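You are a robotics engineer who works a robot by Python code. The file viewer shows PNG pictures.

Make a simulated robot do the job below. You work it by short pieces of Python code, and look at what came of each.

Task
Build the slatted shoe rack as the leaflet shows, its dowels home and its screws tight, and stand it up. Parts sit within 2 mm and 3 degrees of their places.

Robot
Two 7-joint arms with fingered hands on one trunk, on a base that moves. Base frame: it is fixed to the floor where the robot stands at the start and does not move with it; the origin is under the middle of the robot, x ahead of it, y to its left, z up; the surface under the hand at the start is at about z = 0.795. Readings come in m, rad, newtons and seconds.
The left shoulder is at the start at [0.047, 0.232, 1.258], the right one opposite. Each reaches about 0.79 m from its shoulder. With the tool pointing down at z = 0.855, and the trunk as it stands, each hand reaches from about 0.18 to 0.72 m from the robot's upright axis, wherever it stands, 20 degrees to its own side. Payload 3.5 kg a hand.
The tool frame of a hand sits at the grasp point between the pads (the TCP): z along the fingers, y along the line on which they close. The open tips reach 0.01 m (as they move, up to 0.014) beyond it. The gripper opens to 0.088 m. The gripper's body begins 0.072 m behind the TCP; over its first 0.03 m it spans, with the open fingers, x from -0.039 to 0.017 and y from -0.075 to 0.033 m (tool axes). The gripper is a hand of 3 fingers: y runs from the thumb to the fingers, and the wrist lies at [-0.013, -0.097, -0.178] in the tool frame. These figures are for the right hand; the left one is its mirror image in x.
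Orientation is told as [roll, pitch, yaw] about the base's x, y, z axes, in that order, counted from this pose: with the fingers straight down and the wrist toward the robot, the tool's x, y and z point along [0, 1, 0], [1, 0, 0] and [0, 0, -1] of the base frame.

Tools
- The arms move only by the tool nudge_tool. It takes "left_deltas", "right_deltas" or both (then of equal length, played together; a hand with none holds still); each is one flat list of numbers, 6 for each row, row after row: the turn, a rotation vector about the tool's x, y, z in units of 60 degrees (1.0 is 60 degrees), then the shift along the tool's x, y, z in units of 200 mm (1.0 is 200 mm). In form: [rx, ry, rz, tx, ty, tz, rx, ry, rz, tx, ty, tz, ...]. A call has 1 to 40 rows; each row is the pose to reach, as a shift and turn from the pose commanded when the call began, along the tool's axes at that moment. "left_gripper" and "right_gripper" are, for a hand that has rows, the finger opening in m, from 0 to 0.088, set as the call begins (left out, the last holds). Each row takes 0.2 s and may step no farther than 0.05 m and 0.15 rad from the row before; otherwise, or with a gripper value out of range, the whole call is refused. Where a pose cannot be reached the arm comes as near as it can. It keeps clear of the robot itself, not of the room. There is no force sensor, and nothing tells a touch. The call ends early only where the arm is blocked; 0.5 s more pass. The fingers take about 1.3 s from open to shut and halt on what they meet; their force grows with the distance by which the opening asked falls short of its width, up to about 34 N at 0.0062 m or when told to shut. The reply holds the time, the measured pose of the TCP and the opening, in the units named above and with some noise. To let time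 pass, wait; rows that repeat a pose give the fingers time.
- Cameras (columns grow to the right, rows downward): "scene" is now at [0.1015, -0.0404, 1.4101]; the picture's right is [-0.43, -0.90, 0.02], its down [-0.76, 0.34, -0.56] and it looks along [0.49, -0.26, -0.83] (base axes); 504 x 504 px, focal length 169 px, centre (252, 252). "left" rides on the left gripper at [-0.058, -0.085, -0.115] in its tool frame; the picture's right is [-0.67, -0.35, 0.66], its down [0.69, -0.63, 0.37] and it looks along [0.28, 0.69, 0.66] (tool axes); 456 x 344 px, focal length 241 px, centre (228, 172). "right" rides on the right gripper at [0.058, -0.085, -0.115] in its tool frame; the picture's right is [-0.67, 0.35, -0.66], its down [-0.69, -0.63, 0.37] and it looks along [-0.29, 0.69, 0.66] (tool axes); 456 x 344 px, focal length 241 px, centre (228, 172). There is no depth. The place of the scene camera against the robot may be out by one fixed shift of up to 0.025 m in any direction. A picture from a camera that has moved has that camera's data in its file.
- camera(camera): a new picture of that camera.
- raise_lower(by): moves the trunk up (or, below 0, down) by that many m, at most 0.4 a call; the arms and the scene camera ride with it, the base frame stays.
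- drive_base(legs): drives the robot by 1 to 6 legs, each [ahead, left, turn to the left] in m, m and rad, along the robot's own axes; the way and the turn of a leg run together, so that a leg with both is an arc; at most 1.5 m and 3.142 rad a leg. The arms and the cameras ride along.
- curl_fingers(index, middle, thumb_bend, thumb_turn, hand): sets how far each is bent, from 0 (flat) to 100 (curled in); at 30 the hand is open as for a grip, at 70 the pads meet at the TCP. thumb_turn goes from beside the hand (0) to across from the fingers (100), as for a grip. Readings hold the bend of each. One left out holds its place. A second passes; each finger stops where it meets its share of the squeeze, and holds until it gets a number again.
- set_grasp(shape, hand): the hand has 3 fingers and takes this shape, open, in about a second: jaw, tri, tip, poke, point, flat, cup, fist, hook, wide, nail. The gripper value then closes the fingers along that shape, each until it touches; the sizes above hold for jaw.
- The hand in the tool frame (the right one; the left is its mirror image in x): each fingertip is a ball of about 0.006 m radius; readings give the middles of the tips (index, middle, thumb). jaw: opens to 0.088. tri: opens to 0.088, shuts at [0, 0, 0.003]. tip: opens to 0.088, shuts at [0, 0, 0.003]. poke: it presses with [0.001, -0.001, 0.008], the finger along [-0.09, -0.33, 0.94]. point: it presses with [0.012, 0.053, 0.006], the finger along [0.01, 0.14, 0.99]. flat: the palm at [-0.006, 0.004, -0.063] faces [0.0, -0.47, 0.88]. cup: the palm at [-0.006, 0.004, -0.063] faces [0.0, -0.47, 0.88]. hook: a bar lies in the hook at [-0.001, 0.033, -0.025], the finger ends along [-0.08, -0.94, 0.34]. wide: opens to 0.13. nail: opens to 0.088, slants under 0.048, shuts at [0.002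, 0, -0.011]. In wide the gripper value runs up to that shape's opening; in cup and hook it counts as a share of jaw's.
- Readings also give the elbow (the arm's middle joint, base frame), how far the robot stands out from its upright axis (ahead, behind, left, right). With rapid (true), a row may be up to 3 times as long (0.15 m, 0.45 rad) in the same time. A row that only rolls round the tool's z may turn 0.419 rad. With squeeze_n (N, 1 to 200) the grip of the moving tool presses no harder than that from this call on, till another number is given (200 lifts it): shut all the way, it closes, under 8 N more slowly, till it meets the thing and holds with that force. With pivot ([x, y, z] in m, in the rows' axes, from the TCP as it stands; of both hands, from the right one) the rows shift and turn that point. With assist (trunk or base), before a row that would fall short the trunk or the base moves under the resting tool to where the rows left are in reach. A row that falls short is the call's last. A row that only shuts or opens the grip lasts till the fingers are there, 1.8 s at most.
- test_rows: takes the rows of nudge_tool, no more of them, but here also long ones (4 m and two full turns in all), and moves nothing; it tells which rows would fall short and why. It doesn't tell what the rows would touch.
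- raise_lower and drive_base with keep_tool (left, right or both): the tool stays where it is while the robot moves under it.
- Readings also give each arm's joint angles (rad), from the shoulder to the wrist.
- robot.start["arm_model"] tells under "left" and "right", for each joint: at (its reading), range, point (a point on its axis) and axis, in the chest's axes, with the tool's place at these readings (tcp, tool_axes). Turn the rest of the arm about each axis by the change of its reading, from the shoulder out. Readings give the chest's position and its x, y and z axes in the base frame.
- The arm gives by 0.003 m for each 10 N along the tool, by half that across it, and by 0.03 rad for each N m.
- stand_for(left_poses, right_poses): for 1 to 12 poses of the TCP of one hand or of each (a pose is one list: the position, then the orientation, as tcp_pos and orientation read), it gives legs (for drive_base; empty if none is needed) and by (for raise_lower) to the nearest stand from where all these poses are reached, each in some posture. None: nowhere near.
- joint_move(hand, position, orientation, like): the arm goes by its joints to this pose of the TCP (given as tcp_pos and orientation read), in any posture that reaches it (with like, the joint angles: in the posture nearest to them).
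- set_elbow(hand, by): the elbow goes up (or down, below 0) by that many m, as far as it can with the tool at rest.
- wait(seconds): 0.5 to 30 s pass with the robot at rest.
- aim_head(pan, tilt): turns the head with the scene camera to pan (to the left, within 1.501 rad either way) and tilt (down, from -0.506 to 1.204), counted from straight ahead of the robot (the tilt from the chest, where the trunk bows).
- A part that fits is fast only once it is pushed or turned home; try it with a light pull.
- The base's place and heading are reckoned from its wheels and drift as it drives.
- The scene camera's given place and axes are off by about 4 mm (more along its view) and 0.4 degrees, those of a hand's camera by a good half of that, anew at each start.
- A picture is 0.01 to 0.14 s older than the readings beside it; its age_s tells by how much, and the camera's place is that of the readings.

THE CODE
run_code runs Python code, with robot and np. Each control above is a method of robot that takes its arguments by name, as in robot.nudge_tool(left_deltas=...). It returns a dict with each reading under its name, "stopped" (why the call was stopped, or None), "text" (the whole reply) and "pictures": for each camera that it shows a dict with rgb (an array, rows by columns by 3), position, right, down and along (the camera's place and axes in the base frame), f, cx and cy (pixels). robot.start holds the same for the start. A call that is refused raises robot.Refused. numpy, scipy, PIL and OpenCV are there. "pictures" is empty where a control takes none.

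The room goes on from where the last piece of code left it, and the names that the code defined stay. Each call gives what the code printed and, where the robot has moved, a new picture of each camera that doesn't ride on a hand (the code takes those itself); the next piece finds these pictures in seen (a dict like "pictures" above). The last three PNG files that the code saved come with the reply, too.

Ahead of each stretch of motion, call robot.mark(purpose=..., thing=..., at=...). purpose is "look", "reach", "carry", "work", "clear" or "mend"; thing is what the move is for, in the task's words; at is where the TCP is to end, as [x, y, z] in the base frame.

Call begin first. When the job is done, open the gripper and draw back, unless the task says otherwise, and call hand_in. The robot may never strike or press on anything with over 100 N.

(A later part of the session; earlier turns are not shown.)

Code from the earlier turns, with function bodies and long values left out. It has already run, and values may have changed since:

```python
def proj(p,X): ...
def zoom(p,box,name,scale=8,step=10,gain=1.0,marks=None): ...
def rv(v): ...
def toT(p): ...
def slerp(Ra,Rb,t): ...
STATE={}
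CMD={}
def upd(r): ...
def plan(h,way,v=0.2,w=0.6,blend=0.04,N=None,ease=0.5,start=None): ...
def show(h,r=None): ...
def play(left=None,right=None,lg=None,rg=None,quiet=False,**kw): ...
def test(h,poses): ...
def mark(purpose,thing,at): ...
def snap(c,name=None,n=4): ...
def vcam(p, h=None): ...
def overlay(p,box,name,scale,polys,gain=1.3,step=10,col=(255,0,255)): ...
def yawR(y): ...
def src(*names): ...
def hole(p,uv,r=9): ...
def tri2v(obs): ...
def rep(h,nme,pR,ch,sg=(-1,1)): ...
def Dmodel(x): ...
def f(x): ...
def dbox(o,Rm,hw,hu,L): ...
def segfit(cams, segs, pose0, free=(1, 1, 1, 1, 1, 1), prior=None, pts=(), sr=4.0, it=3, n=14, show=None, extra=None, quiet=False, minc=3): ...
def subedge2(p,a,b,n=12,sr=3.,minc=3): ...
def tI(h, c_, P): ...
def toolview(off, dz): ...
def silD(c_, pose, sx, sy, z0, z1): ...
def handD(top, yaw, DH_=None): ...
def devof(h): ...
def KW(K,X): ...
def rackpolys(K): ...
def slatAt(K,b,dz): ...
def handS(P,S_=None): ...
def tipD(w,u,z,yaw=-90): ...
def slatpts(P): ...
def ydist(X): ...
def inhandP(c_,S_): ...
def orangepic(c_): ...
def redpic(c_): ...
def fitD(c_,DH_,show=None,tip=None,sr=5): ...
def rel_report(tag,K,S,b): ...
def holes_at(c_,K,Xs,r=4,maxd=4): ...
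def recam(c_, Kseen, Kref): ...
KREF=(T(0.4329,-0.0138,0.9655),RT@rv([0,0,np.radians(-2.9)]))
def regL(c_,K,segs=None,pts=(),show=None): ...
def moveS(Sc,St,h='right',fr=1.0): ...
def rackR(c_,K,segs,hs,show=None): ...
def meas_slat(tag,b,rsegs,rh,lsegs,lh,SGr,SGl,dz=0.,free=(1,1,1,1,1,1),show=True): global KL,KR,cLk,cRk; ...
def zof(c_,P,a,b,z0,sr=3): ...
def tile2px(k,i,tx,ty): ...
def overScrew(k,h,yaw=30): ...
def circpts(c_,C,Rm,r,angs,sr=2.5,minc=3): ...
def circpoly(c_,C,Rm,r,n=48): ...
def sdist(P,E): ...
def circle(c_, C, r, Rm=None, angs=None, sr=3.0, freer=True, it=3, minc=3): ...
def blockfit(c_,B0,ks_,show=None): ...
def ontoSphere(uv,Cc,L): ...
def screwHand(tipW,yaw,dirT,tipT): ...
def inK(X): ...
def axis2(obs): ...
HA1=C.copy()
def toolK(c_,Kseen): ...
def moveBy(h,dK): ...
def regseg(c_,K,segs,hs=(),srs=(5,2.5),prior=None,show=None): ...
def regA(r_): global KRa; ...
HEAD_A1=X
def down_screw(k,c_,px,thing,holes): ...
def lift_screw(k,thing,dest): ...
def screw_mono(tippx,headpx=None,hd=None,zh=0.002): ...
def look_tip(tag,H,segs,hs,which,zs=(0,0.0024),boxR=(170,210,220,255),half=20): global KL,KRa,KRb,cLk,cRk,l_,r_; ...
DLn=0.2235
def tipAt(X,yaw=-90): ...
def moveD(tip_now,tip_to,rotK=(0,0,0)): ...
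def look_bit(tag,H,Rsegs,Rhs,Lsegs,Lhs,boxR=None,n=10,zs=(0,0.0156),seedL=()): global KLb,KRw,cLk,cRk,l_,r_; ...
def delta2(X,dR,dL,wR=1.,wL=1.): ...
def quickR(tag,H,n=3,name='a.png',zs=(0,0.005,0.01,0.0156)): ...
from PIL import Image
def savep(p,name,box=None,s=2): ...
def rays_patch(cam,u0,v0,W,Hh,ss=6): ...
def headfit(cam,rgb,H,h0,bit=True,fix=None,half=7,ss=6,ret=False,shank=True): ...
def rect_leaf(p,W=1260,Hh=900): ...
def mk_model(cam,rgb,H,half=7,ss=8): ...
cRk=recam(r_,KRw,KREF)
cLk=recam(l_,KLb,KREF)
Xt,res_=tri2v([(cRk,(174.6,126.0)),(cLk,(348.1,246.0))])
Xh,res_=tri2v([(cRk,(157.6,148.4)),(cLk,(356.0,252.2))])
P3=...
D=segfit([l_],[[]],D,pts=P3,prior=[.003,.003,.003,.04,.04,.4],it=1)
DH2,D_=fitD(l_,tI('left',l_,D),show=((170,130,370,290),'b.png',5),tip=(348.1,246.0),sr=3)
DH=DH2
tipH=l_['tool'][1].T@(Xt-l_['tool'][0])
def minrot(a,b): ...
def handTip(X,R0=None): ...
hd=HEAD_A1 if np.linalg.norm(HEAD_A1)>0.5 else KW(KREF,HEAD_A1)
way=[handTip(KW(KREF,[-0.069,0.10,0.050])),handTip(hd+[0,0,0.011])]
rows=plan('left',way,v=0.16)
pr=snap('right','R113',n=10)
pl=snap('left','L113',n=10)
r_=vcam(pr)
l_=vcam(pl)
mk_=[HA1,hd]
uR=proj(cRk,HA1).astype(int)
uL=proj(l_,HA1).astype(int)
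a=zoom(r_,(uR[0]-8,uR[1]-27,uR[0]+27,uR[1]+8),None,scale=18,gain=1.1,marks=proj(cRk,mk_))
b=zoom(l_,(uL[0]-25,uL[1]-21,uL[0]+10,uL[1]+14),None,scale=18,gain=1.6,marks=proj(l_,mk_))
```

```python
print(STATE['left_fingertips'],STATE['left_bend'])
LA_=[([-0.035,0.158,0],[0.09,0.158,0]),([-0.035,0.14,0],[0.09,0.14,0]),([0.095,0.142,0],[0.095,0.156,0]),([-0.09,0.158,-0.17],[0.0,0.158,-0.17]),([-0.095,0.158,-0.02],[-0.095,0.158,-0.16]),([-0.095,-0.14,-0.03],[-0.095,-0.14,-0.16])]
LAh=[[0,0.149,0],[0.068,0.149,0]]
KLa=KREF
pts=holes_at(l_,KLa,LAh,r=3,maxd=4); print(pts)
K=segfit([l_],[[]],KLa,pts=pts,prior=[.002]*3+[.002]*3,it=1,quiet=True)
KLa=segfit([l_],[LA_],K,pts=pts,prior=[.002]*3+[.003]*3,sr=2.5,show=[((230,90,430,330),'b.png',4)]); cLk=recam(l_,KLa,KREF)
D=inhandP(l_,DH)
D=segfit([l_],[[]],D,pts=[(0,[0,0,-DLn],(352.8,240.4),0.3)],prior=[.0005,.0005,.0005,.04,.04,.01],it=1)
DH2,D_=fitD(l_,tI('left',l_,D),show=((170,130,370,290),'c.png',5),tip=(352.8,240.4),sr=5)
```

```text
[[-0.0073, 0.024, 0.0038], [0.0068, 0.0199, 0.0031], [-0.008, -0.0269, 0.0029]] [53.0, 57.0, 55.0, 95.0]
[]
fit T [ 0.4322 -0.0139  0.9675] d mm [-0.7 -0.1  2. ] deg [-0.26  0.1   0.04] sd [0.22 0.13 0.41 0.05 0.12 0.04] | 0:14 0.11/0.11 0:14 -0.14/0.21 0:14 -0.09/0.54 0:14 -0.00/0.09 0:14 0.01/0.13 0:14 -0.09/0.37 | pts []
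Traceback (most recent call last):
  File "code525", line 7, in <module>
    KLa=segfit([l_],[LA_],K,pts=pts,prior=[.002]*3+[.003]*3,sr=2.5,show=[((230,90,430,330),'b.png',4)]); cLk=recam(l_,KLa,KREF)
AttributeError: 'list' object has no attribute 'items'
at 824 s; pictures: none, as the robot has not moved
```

```python
KLa=segfit([l_],[LA_],K,pts=pts,prior=[.002]*3+[.003]*3,sr=2.5); cLk=recam(l_,KLa,KREF)
print([ (proj(cLk,KW(KREF,h)).round(1),hole(l_,hole(l_,proj(cLk,KW(KREF,h)),5),3)) for h in LAh])
overlay(l_,(230,190,430,330),'b.png',5,[proj(cLk,[KW(KREF,s_[0]),KW(KREF,s_[1])]) for s_ in LA_],step=20)
D=inhandP(l_,DH)
D=segfit([l_],[[]],D,pts=[(0,[0,0,-DLn],(352.8,240.4),0.3)],prior=[.0005,.0005,.0005,.04,.04,.01],it=1)
DH2,D_=fitD(l_,tI('left',l_,D),show=((170,130,370,290),'c.png',5),tip=(352.8,240.4),sr=5)
```

```text
fit T [ 0.4322 -0.0139  0.9675] d mm [-0.7 -0.1  2. ] deg [-0.26  0.1   0.04] sd [0.22 0.13 0.41 0.05 0.12 0.04] | 0:14 0.11/0.11 0:14 -0.14/0.21 0:14 -0.09/0.54 0:14 -0.00/0.09 0:14 0.01/0.13 0:14 -0.09/0.37 | pts []
[(array([317.6, 279. ]), array([326.55461793, 279.91983205])), (array([279.6, 304.8]), array([274.7378046 , 305.31758568]))]
fit T [0.3742 0.1384 1.2273] d mm [-0. -0. -0.] deg [-0.44  2.12 -0.  ] sd [0.5  0.5  0.5  0.15 0.16 0.57] |  | pts [[-0.0, 0.0]]
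fit T [0.3745 0.1399 1.228 ] d mm [-0.1  0.1  0.2] deg [-0.02 -0.01  0.02] sd [0.26 0.44 0.59 0.12 0.11 0.31] | 0:4 -0.01/0.04 0:6 0.04/0.11 0:10 0.01/0.09 1:10 0.41/0.90 | pts [[-0.1, 0.2]]
top in tool [ 0.0016 -0.005  -0.0471] axis in tool [-0.097  0.03   0.995] twist 14.5 axis T [0.035 0.017 0.999] tip T [0.3667 0.1361 1.0047] px [352.7 240.6]
at 824 s; pictures: b.png, c.png
```

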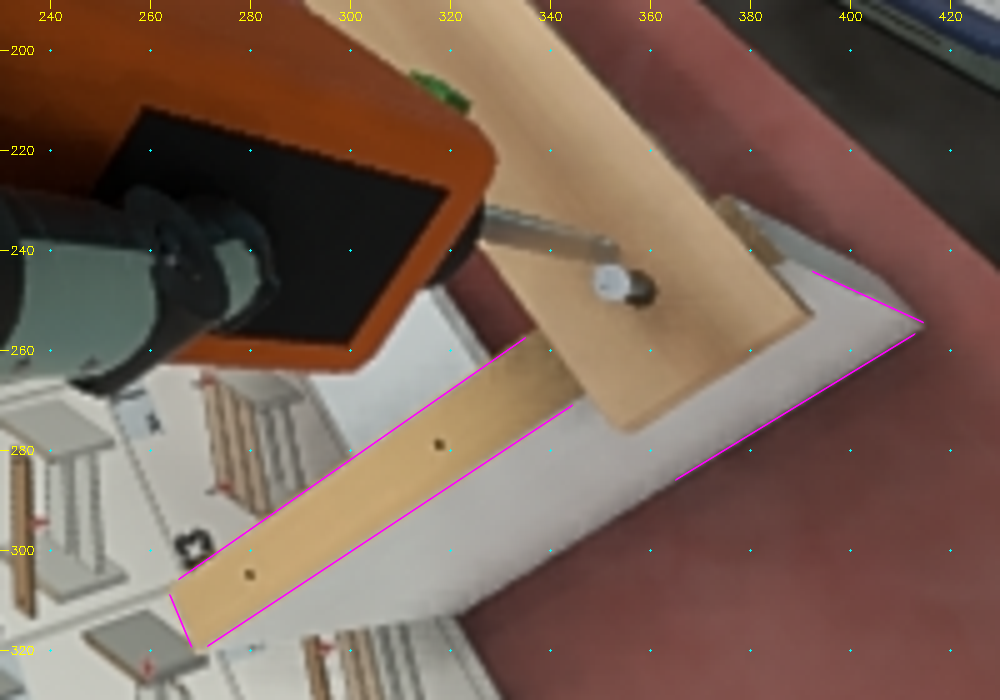

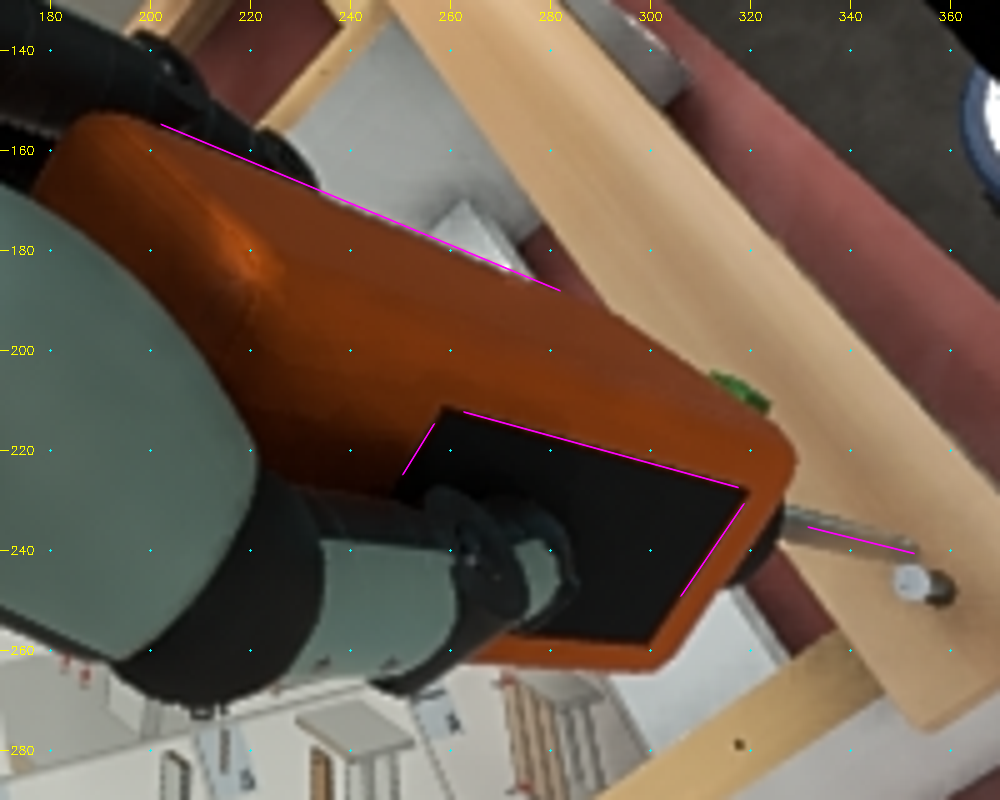

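```python
Xt,e1=tri2v([(cRk,(244.2,101.9)),(cLk,(352.8,240.4))]); Xh,e2=tri2v([(cRk,(241.9,108.4)),(cLk,(352.4,246.4))])
print('tip',inK(Xt).round(4),e1,'head',inK(Xh).round(4),e2)
DH=DH2; tipH=l_['tool'][1].T@(Xt-l_['tool'][0]); print(tipH)
d=inK(Xh)-inK(Xt); d[2]+=0.009
print(d)
mark('reach','screw of the near slat at panel A',moveBy('left',d)[0])
r=play(left=plan('left',[moveBy('left',d*[0.6,0.6,1])],N=3),squeeze_n=7)
print(STATE['left_fingertips'],STATE['left_bend'])
def lookA(tag,H,hd_,n=8,reg=True):
    global r_,l_,KLa,cLk
    pr=snap('right','R'+tag,n=n); pl=snap('left','L'+tag,n=n); r_=vcam(pr); l_=vcam(pl)
    if reg: KLa=segfit([l_],[LA_],KLa,prior=[.002]*3+[.003]*3,sr=2.5)
    cLk=recam(l_,KLa,KREF); mk_=[H,hd_]
    uR=proj(cRk,H).astype(int); uL=proj(cLk,H).astype(int)
    a=zoom(r_,(uR[0]-8,uR[1]-27,uR[0]+27,uR[1]+8),None,scale=18,gain=1.1,marks=proj(cRk,mk_)); b=zoom(l_,(uL[0]-25,uL[1]-21,uL[0]+10,uL[1]+14),None,scale=18,gain=1.6,marks=proj(cLk,mk_))
    Image.fromarray(np.hstack([a,b])).save('a.png')
lookA('114',HA1,Xh); savep(l_,'b.png',(156,130,400,300),4)
```

```text
tip [-0.0741  0.1473  0.0415] [[0.1, 0.1], [0.1, -0.1]] head [-0.0671  0.1485  0.0289] [[0.0, 0.0], [0.1, -0.1]]
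[-0.02031439  0.00084319  0.17291511]
[ 0.00699631  0.00123923 -0.0035687 ]
left t=824.7 T [0.3797 0.1351 1.1766] rpy [  3.7   0.8 -90.5] dev mm [-0.4  0.  -1.3] deg [-0.19 -0.27 -0.1 ] grip 0.0358 elb [0.11 0.32 1.29] q [ 2.29  1.61 -1.75  1.76 -1.07  1.73  1.44] 
[[-0.0073, 0.024, 0.0038], [0.0067, 0.0215, 0.0026], [-0.0072, -0.0261, 0.0029]] [53.0, 56.0, 54.0, 96.0]
fit T [ 0.4329 -0.0149  0.9661] d mm [ 0.7 -1.  -1.5] deg [0.01 0.14 0.02] sd [0.23 0.13 0.4  0.05 0.13 0.04] | 0:14 0.05/0.20 0:14 -0.10/0.19 0:14 -0.11/0.55 0:14 0.00/0.11 0:14 0.10/0.13 0:14 -0.10/0.39 | pts []
at 825 s; pictures: scene, a.png, b.png
```

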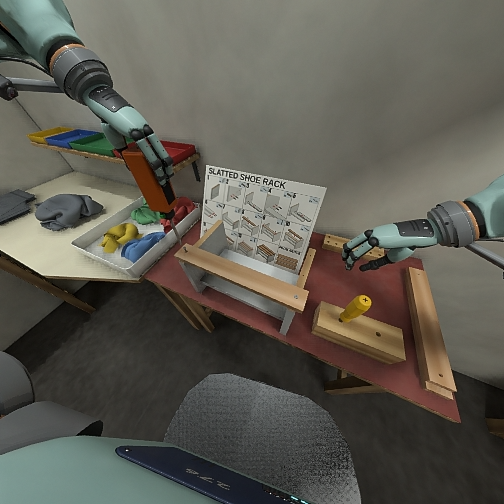

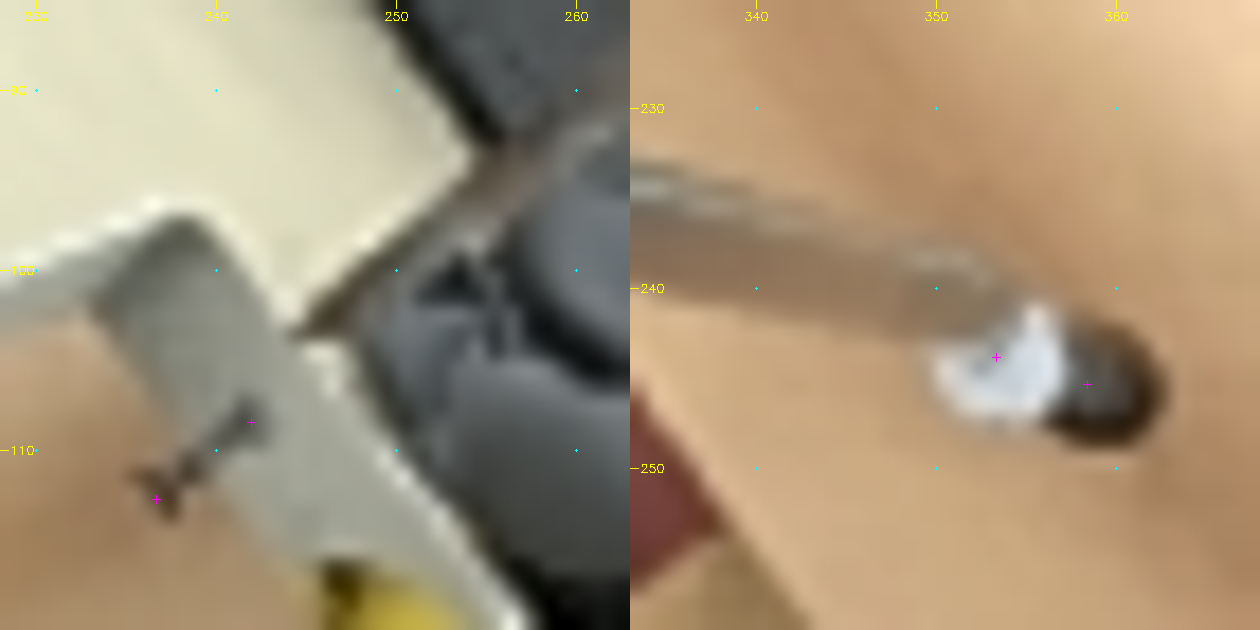

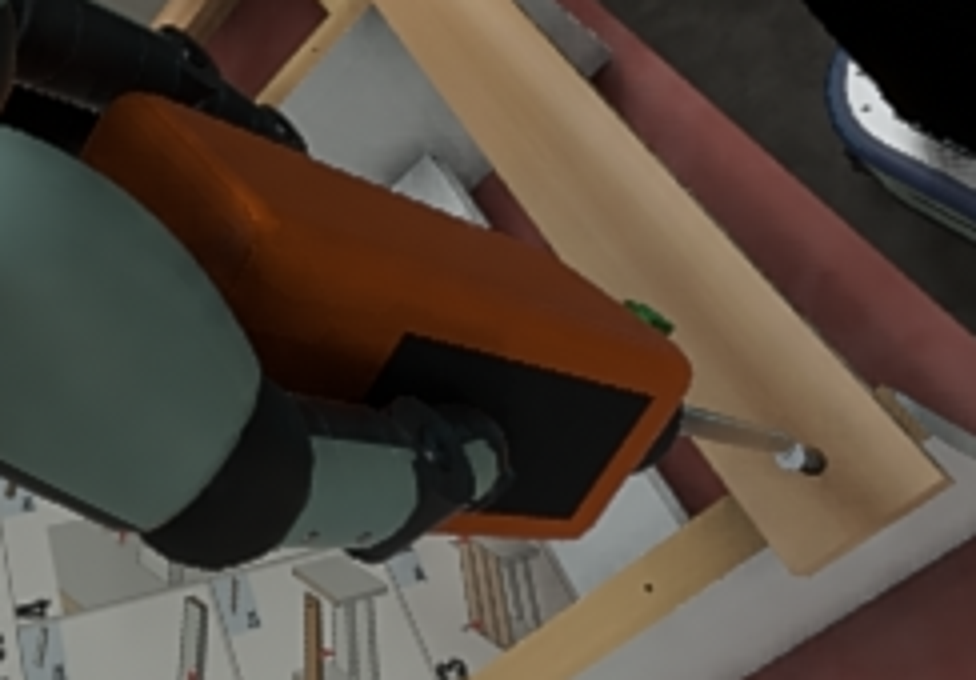

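```python
Xt,e1=tri2v([(cRk,(243.8,103.8)),(cLk,(352.9,241.0))]); Xh,e2=tri2v([(cRk,(241.9,108.4)),(cLk,(353.5,243.9))])
print('tip',inK(Xt).round(4),e1,'head',inK(Xh).round(4),e2)
d=inK(Xh)-inK(Xt); d[2]+=0.003; print(d)
r=play(left=plan('left',[moveBy('left',d)],N=3))
print(STATE['left_fingertips'],STATE['left_bend'])
lookA('115',HA1,Xh)
```

```text
tip [-0.0712  0.1485  0.0382] [[0.3, 0.2], [0.5, -0.4]] head [-0.0672  0.1486  0.0288] [[0.0, 0.0], [0.0, -0.0]]
[ 0.0040277   0.00018894 -0.00633928]
left t=825.6 T [0.3841 0.1355 1.1714] rpy [  3.5   0.8 -90.5] dev mm [-0.1  0.4 -0.2] deg [-0.19 -0.1  -0.15] grip 0.0362 elb [0.12 0.32 1.29] q [ 2.27  1.6  -1.76  1.76 -1.06  1.71  1.44] 
[[-0.0073, 0.024, 0.0038], [0.0067, 0.0215, 0.0026], [-0.0065, -0.027, 0.0032]] [53.0, 56.0, 55.0, 96.0]
fit T [ 0.4329 -0.0147  0.9669] d mm [-0.   0.2  0.8] deg [0.11 0.1  0.02] sd [0.21 0.12 0.37 0.05 0.14 0.04] | 0:14 0.10/0.12 0:14 -0.09/0.24 0:14 -0.07/0.48 0:14 0.01/0.08 0:14 0.03/0.45 0:14 -0.09/0.43 | pts []
at 826 s; pictures: scene, a.png
```

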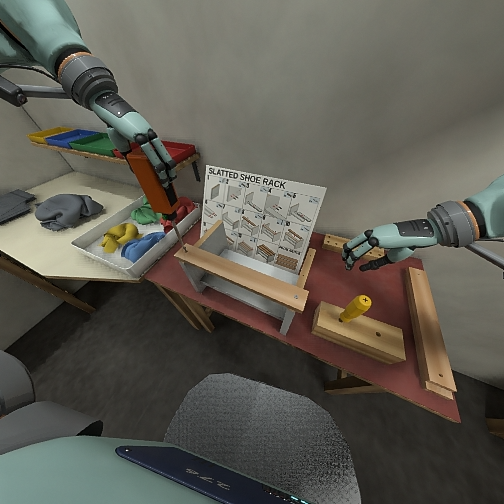

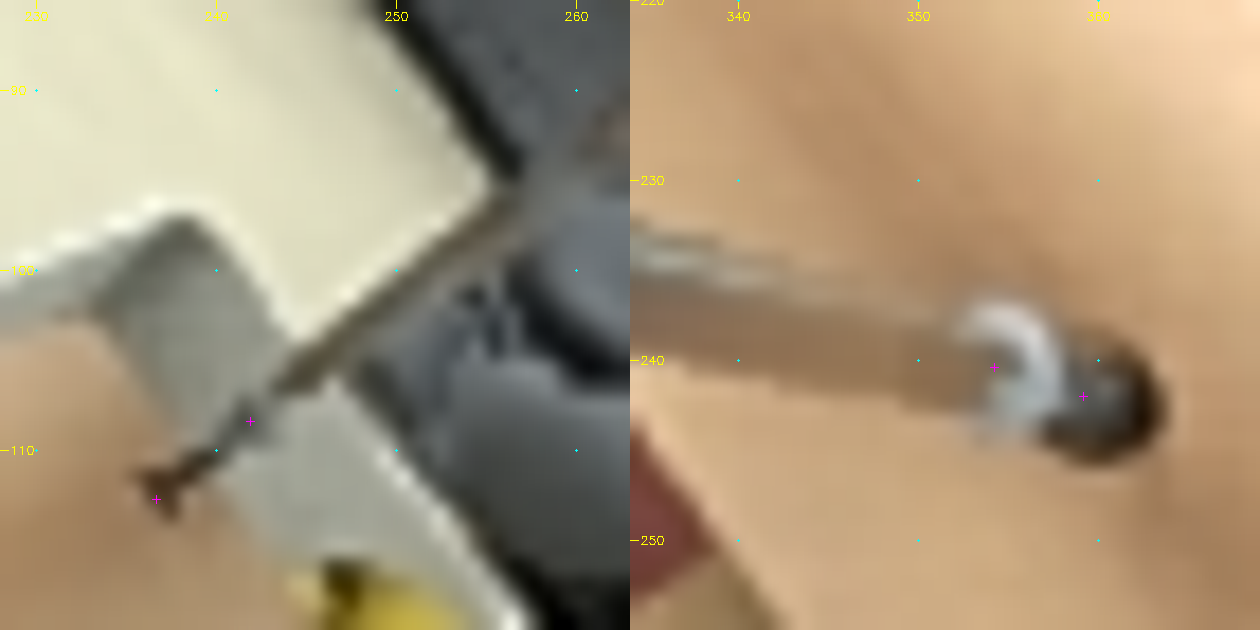

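```python
J=np.array([(proj(cLk,Xh+KREF[1][:,i]*1e-3)-proj(cLk,Xh)) for i in range(3)]).T; print(J.round(2))
dxy=np.linalg.solve(J[:,:2],[-0.35,-0.7])*1e-3; print(dxy)
mark('work','screw of the near slat at panel A',moveBy('left',[0,0,-0.025])[0])
r=play(left=plan('left',[moveBy('left',[dxy[0],dxy[1],-0.002]),moveBy('left',[dxy[0],dxy[1],-0.007])],N=4,blend=0.001))
print(STATE['left_fingertips'],STATE['left_bend'])
lookA('116',HA1,Xh)
DH2,D_=fitD(l_,DH,show=((170,130,370,290),'c.png',5),tip=(354.0,240.6),sr=5)
```

```text
[[-0.77  0.64 -0.33]
 [ 0.54  0.8  -0.11]]
[-0.00017798 -0.00075848]
left t=826.6 T [0.3841 0.133  1.1661] rpy [  3.7   0.8 -90.6] dev mm [ 0.1 -1.3  1.5] deg [-0.19 -0.27 -0.21] grip 0.0363 elb [0.12 0.32 1.29] q [ 2.26  1.6  -1.76  1.77 -1.06  1.69  1.44] 
[[-0.0073, 0.024, 0.0038], [0.0067, 0.0215, 0.0026], [-0.0067, -0.0275, 0.0015]] [53.0, 57.0, 53.0, 97.0]
fit T [ 0.4336 -0.0157  0.9672] d mm [ 0.6 -1.   0.3] deg [-0.02  0.04  0.01] sd [0.21 0.12 0.38 0.05 0.12 0.04] | 0:14 0.11/0.15 0:14 -0.20/0.23 0:14 -0.04/0.53 0:14 0.00/0.08 0:14 0.10/0.42 0:14 -0.06/0.45 | pts []
fit T [0.3837 0.1378 1.2153] d mm [-0.   0.1  0.1] deg [-0.03 -0.   -0.  ] sd [0.24 0.45 0.59 0.15 0.12 0.27] | 0:4 -0.00/0.13 0:6 -0.01/0.06 0:10 0.01/0.05 1:10 0.43/0.90 | pts [[-0.1, 0.9]]
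top in tool [ 0.0026 -0.0055 -0.0491] axis in tool [-0.104  0.024  0.994] twist 12.5 axis T [0.042 0.009 0.999] tip T [0.3744 0.1358 0.992 ] px [353.9 241.5]
at 827 s; pictures: scene, a.png, c.png
```

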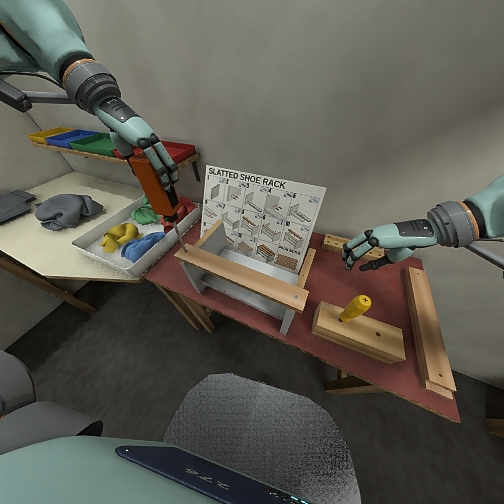

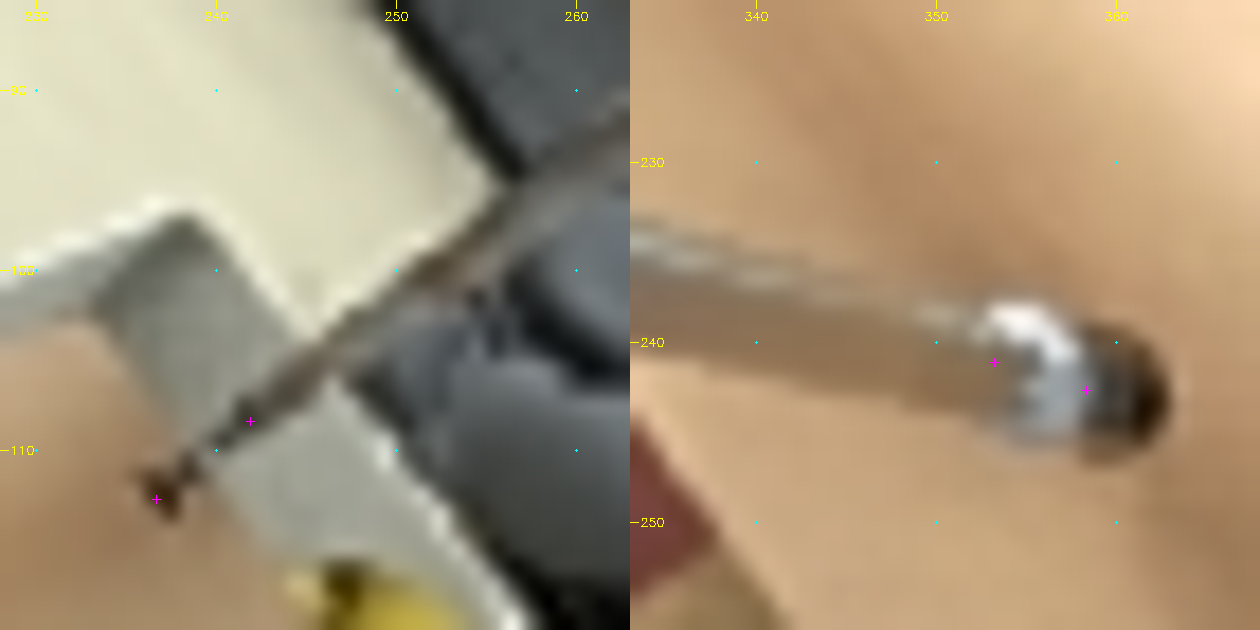

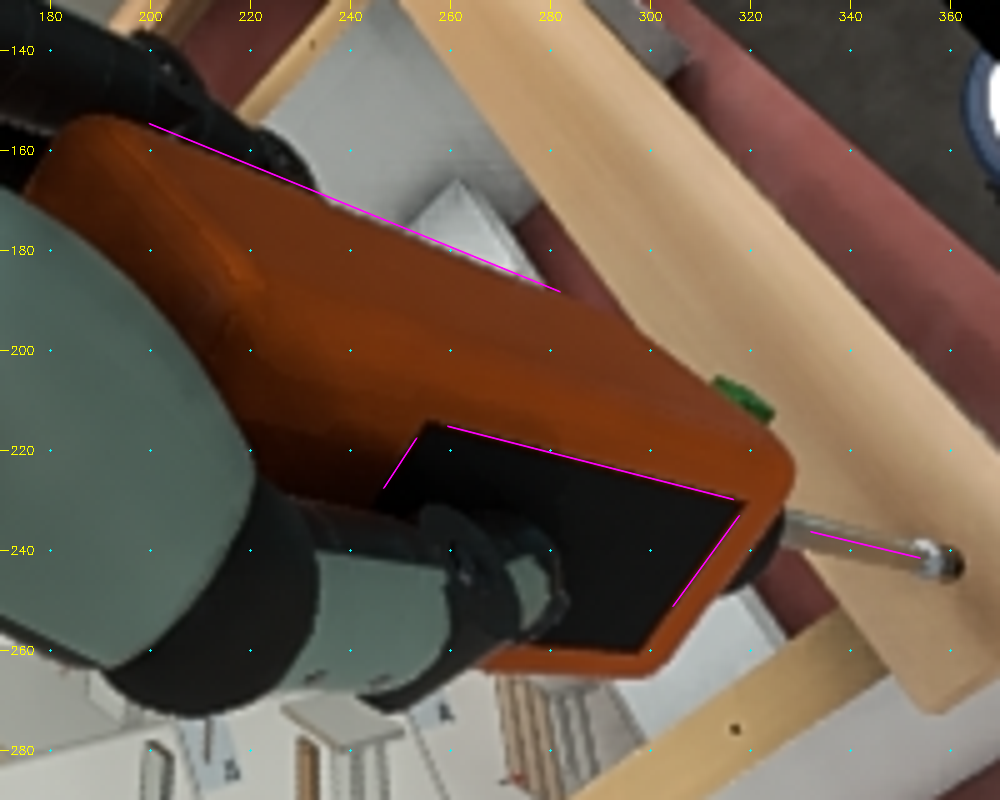

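```python
p_,R_=CMD['left']; print(toT(p_))
R1=slerp(R_,yawR(-90.5),0.45)
top_now=D_[0]; ax=D_[1][:,2]
p1=p_-np.array([ax[0],ax[1],0])*0.171+np.array([0,0,0.0005])
r=play(left=plan('left',[(p1,R1)],N=4),squeeze_n=2.5)
print(STATE['left_fingertips'],STATE['left_bend'])
lookA('117',HA1,Xh)
savep(l_,'b.png',(156,130,400,300),4)
```

```text
[0.38394777 0.13432606 1.16456699]
left t=827.7 T [0.3769 0.1326 1.1654] rpy [  1.9   0.3 -90.3] dev mm [ 0.1 -0.1  0.3] deg [-0.26 -0.08  0.19] grip 0.0374 elb [0.11 0.32 1.29] q [ 2.26  1.61 -1.75  1.78 -1.05  1.71  1.46] 
[[-0.0073, 0.024, 0.0038], [0.0086, 0.0223, 0.0032], [-0.0041, -0.0274, 0.0027]] [53.0, 56.0, 51.0, 97.0]
fit T [ 0.4337 -0.0143  0.9661] d mm [ 0.2  1.3 -1.1] deg [ 0.   -0.02  0.1 ] sd [0.23 0.13 0.38 0.05 0.12 0.04] | 0:14 0.11/0.37 0:14 -0.18/0.38 0:14 -0.07/0.54 0:14 0.00/0.09 0:14 0.09/0.34 0:14 -0.10/0.44 | pts []
at 828 s; pictures: scene, a.png, b.png
```

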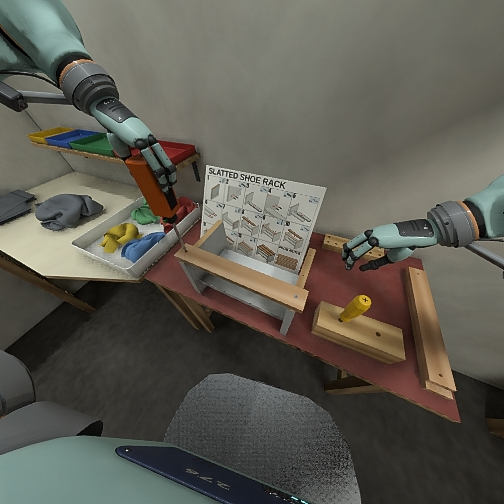

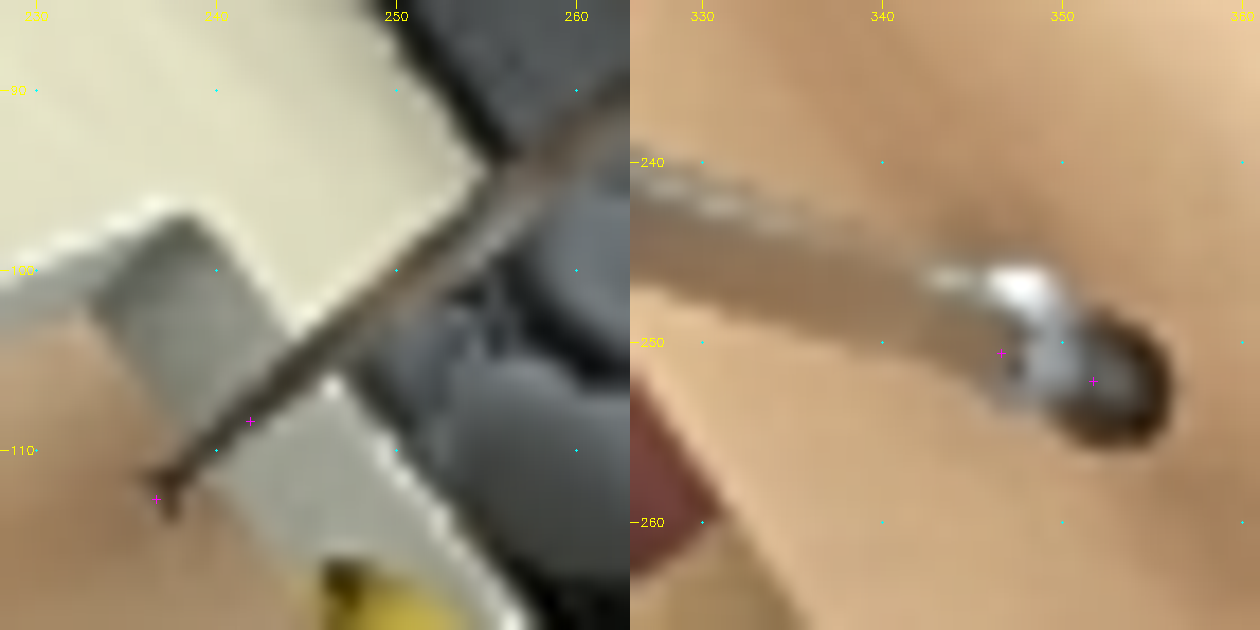

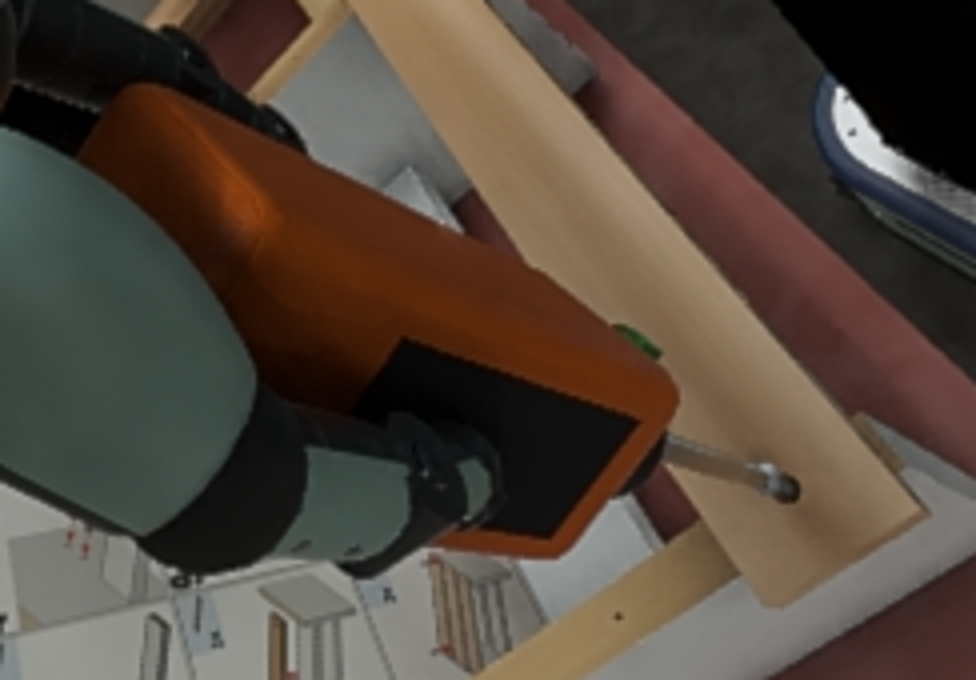

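```python
def feed(zs):
    return [moveBy('left',[0,0,-z]) for z in zs]
zs=[0,0.0015,0.003,0.0045]+list(0.0045+0.00024*np.arange(1,31))
r=play(left=feed(zs),squeeze_n=14)
print(STATE['left_fingertips'],STATE['left_bend'])
lookA('118',HA1,Xh,n=1,reg=False)
```

```text
left t=834.8 T [0.377  0.132  1.1572] rpy [  2.1   0.3 -90.1] dev mm [ 0.2 -0.7  3.8] deg [-0.26 -0.25  0.36] grip 0.0364 elb [0.11 0.32 1.29] q [ 2.25  1.62 -1.76  1.8  -1.05  1.68  1.46] 
[[-0.0067, 0.0241, 0.0032], [0.008, 0.0195, 0.0027], [-0.0067, -0.0263, 0.0019]] [53.0, 58.0, 54.0, 96.0]
at 836 s; pictures: scene, a.png
```

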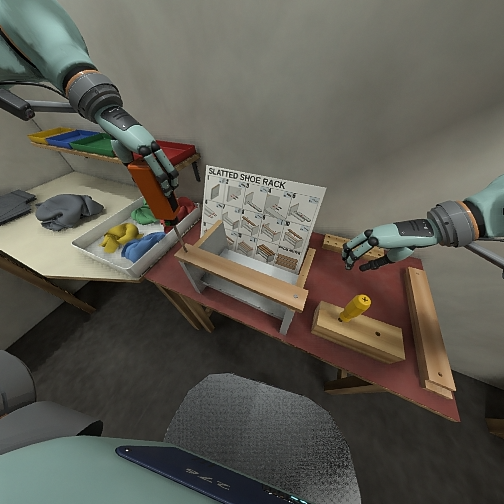

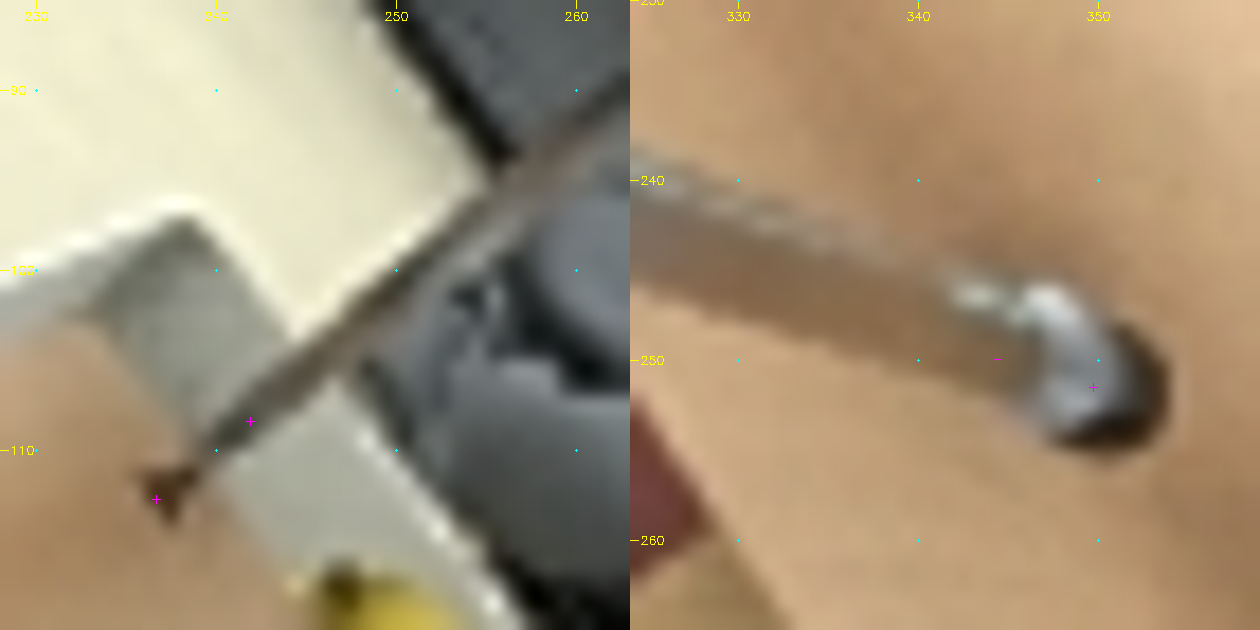

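```python
zs=[0.001,0.002]+list(0.002+0.00023*np.arange(1,33))
r=play(left=feed(zs))
print(STATE['left_fingertips'],STATE['left_bend'])
lookA('119',HA1,Xh,n=1,reg=False); savep(l_,'b.png',(156,130,400,300),4)
```

```text
left t=844.0 T [0.377  0.1323 1.1515] rpy [  2.2   0.4 -89.8] dev mm [ 0.2 -0.4  7.5] deg [-0.14 -0.31  0.65] grip 0.0366 elb [0.11 0.32 1.29] q [ 2.23  1.62 -1.76  1.81 -1.05  1.66  1.47] 
[[-0.0065, 0.0248, 0.0026], [0.008, 0.0195, 0.0027], [-0.0067, -0.0263, 0.0019]] [53.0, 58.0, 54.0, 96.0]
at 845 s; pictures: scene, a.png, b.png
```

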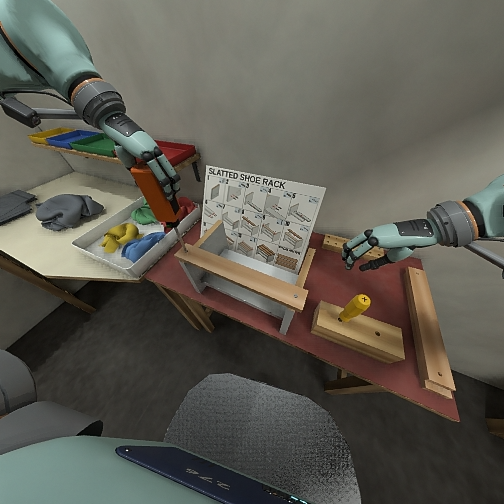

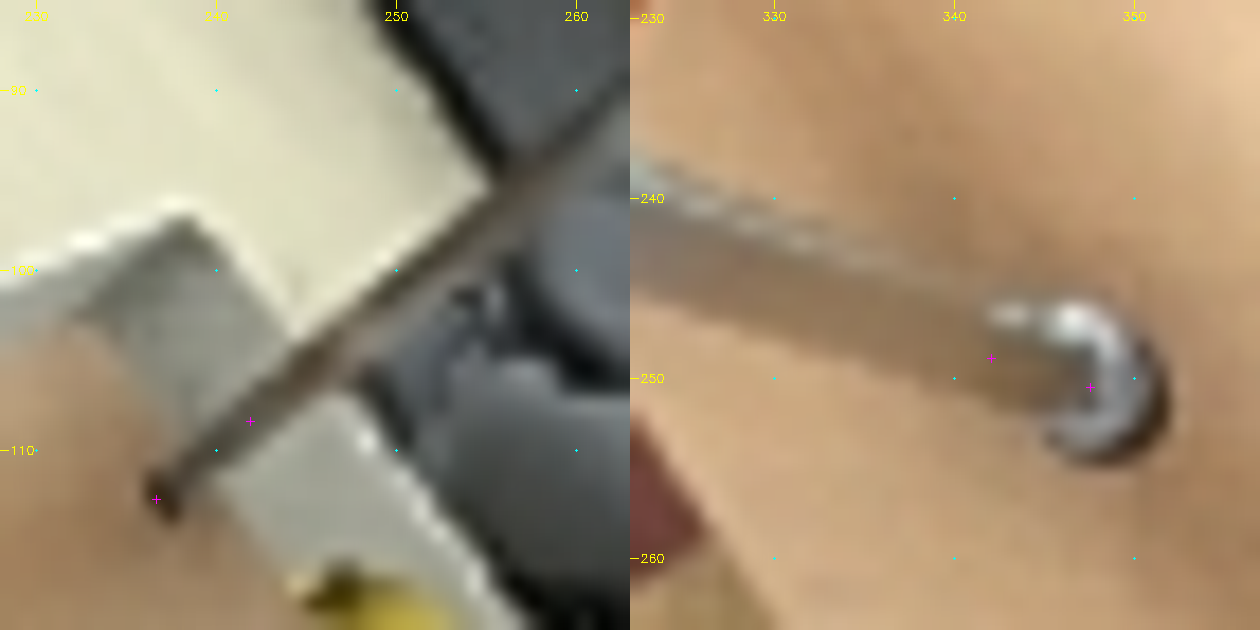

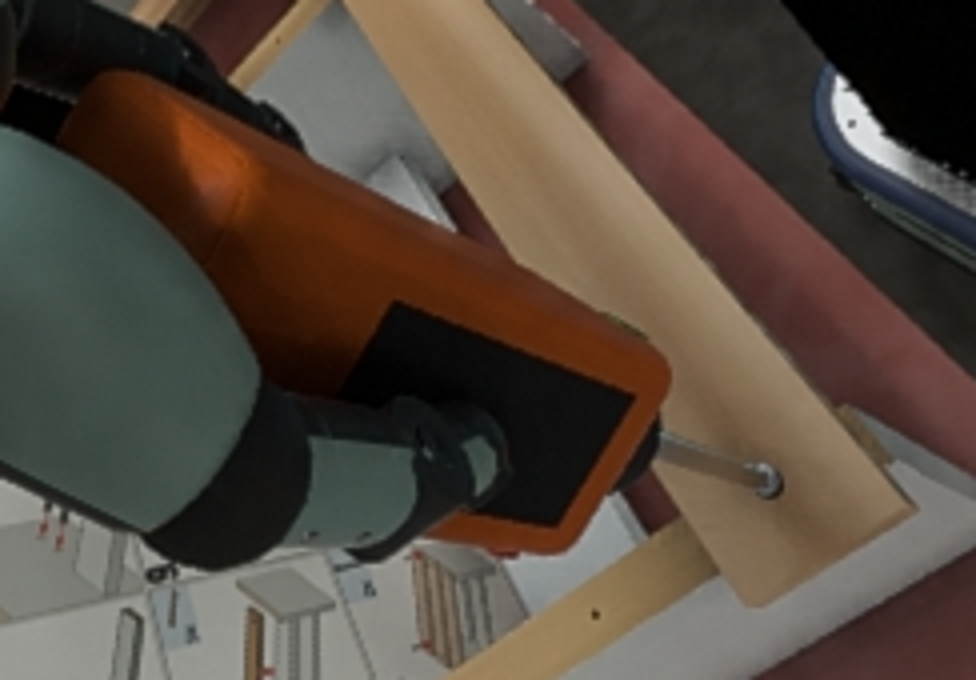

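```python
zs=list(0.0002*np.arange(1,11))+[0.002]*2
r=play(left=feed(zs))
print(STATE['left_fingertips'],STATE['left_bend'])
lookA('120',HA1,Xh,n=1,reg=False); savep(l_,'b.png',(156,130,400,300),4)
```

```text
left t=850.2 T [0.3771 0.1307 1.1487] rpy [  2.1   0.5 -89.8] dev mm [ 0.3 -2.1  6.7] deg [-0.03 -0.25  0.65] grip 0.0369 elb [0.11 0.32 1.29] q [ 2.22  1.62 -1.76  1.82 -1.05  1.65  1.47] 
[[-0.0063, 0.0246, 0.0028], [0.008, 0.0195, 0.0027], [-0.0077, -0.0278, 0.0024]] [53.0, 58.0, 54.0, 96.0]
at 851 s; pictures: scene, a.png, b.png
```

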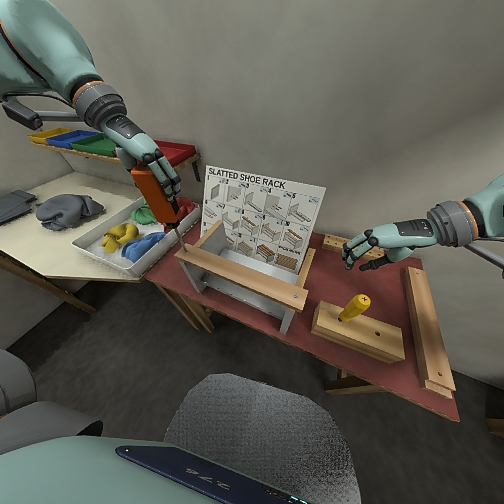

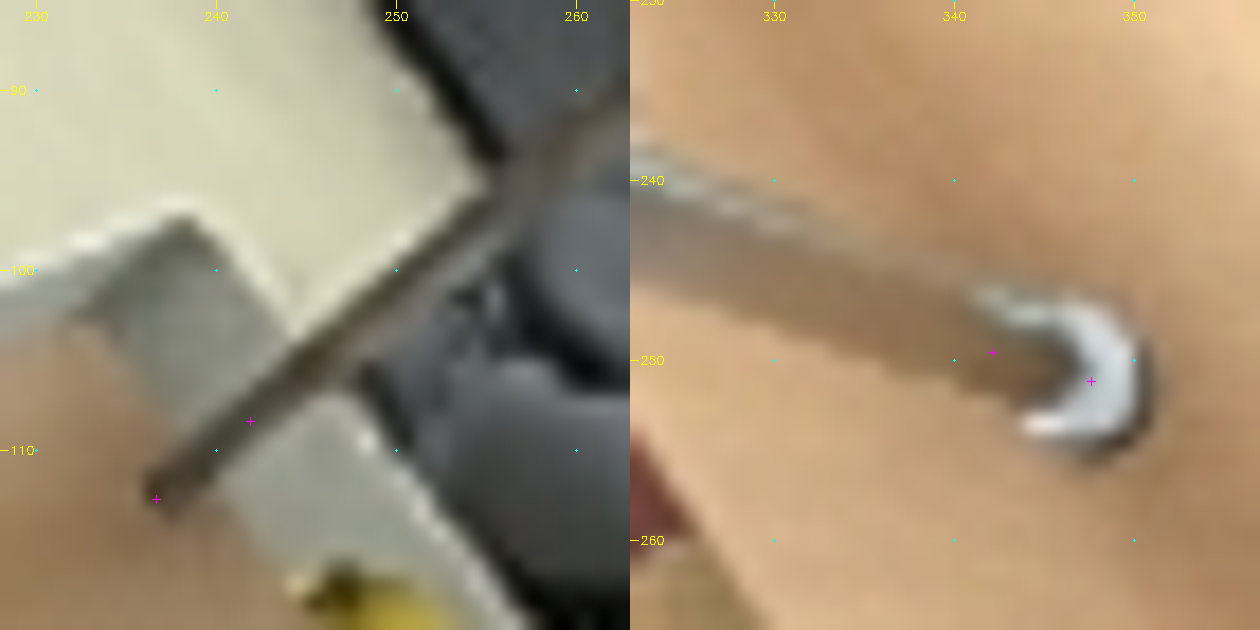

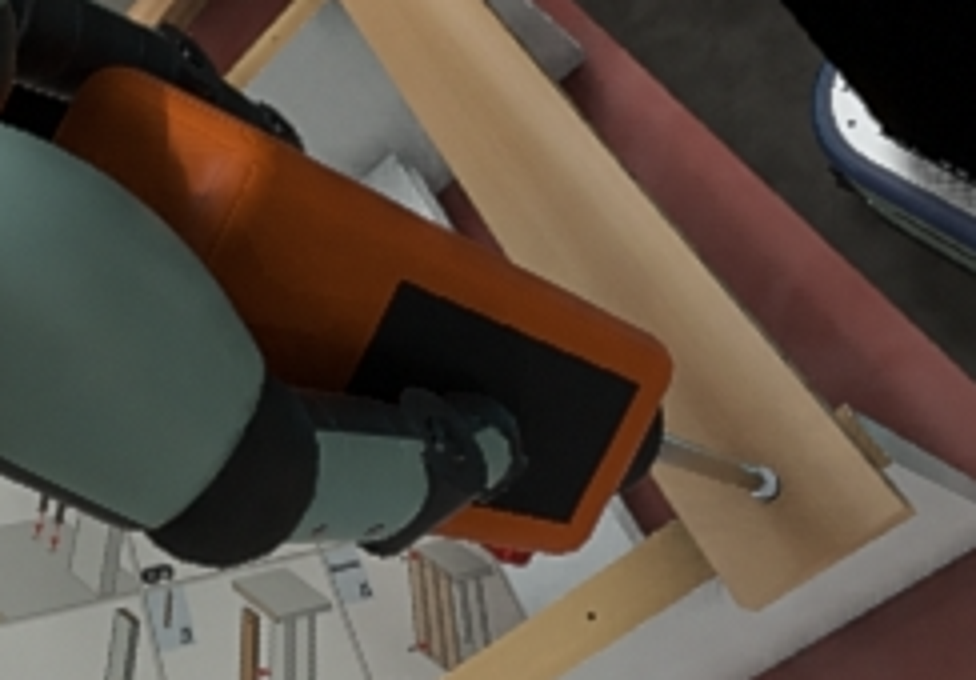

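```python
import time
for i in range(3):
    r=robot.wait(seconds=0.5); upd(r); show('left'); print(STATE['left_fingertips'])
lookA('121',HA1,Xh,n=1,reg=False); savep(l_,'b.png',(156,130,400,300),4)
```

```text
left t=853.4 T [0.376  0.1313 1.1474] rpy [  2.1   0.3 -89.7] dev mm [-0.8 -1.4  5.4] deg [-0.2  -0.25  0.71] grip 0.0369 elb [0.11 0.32 1.28] q [ 2.22  1.63 -1.76  1.82 -1.04  1.64  1.47] 
[[-0.007, 0.0239, 0.003], [0.008, 0.0195, 0.0027], [-0.0059, -0.027, 0.0034]]
left t=853.9 T [0.376  0.1313 1.1474] rpy [  2.1   0.3 -89.7] dev mm [-0.8 -1.4  5.4] deg [-0.2  -0.25  0.71] grip 0.0369 elb [0.11 0.32 1.28] q [ 2.22  1.63 -1.76  1.82 -1.04  1.64  1.47] 
[[-0.007, 0.0239, 0.003], [0.008, 0.0195, 0.0027], [-0.0059, -0.027, 0.0034]]
left t=854.5 T [0.3761 0.1313 1.1473] rpy [  2.1   0.3 -89.7] dev mm [-0.7 -1.4  5.3] deg [-0.2  -0.25  0.71] grip 0.0369 elb [0.11 0.32 1.28] q [ 2.22  1.63 -1.76  1.82 -1.04  1.64  1.47] 
[[-0.007, 0.0239, 0.003], [0.008, 0.0195, 0.0027], [-0.0059, -0.027, 0.0034]]
at 854 s; pictures: scene, a.png, b.png
```

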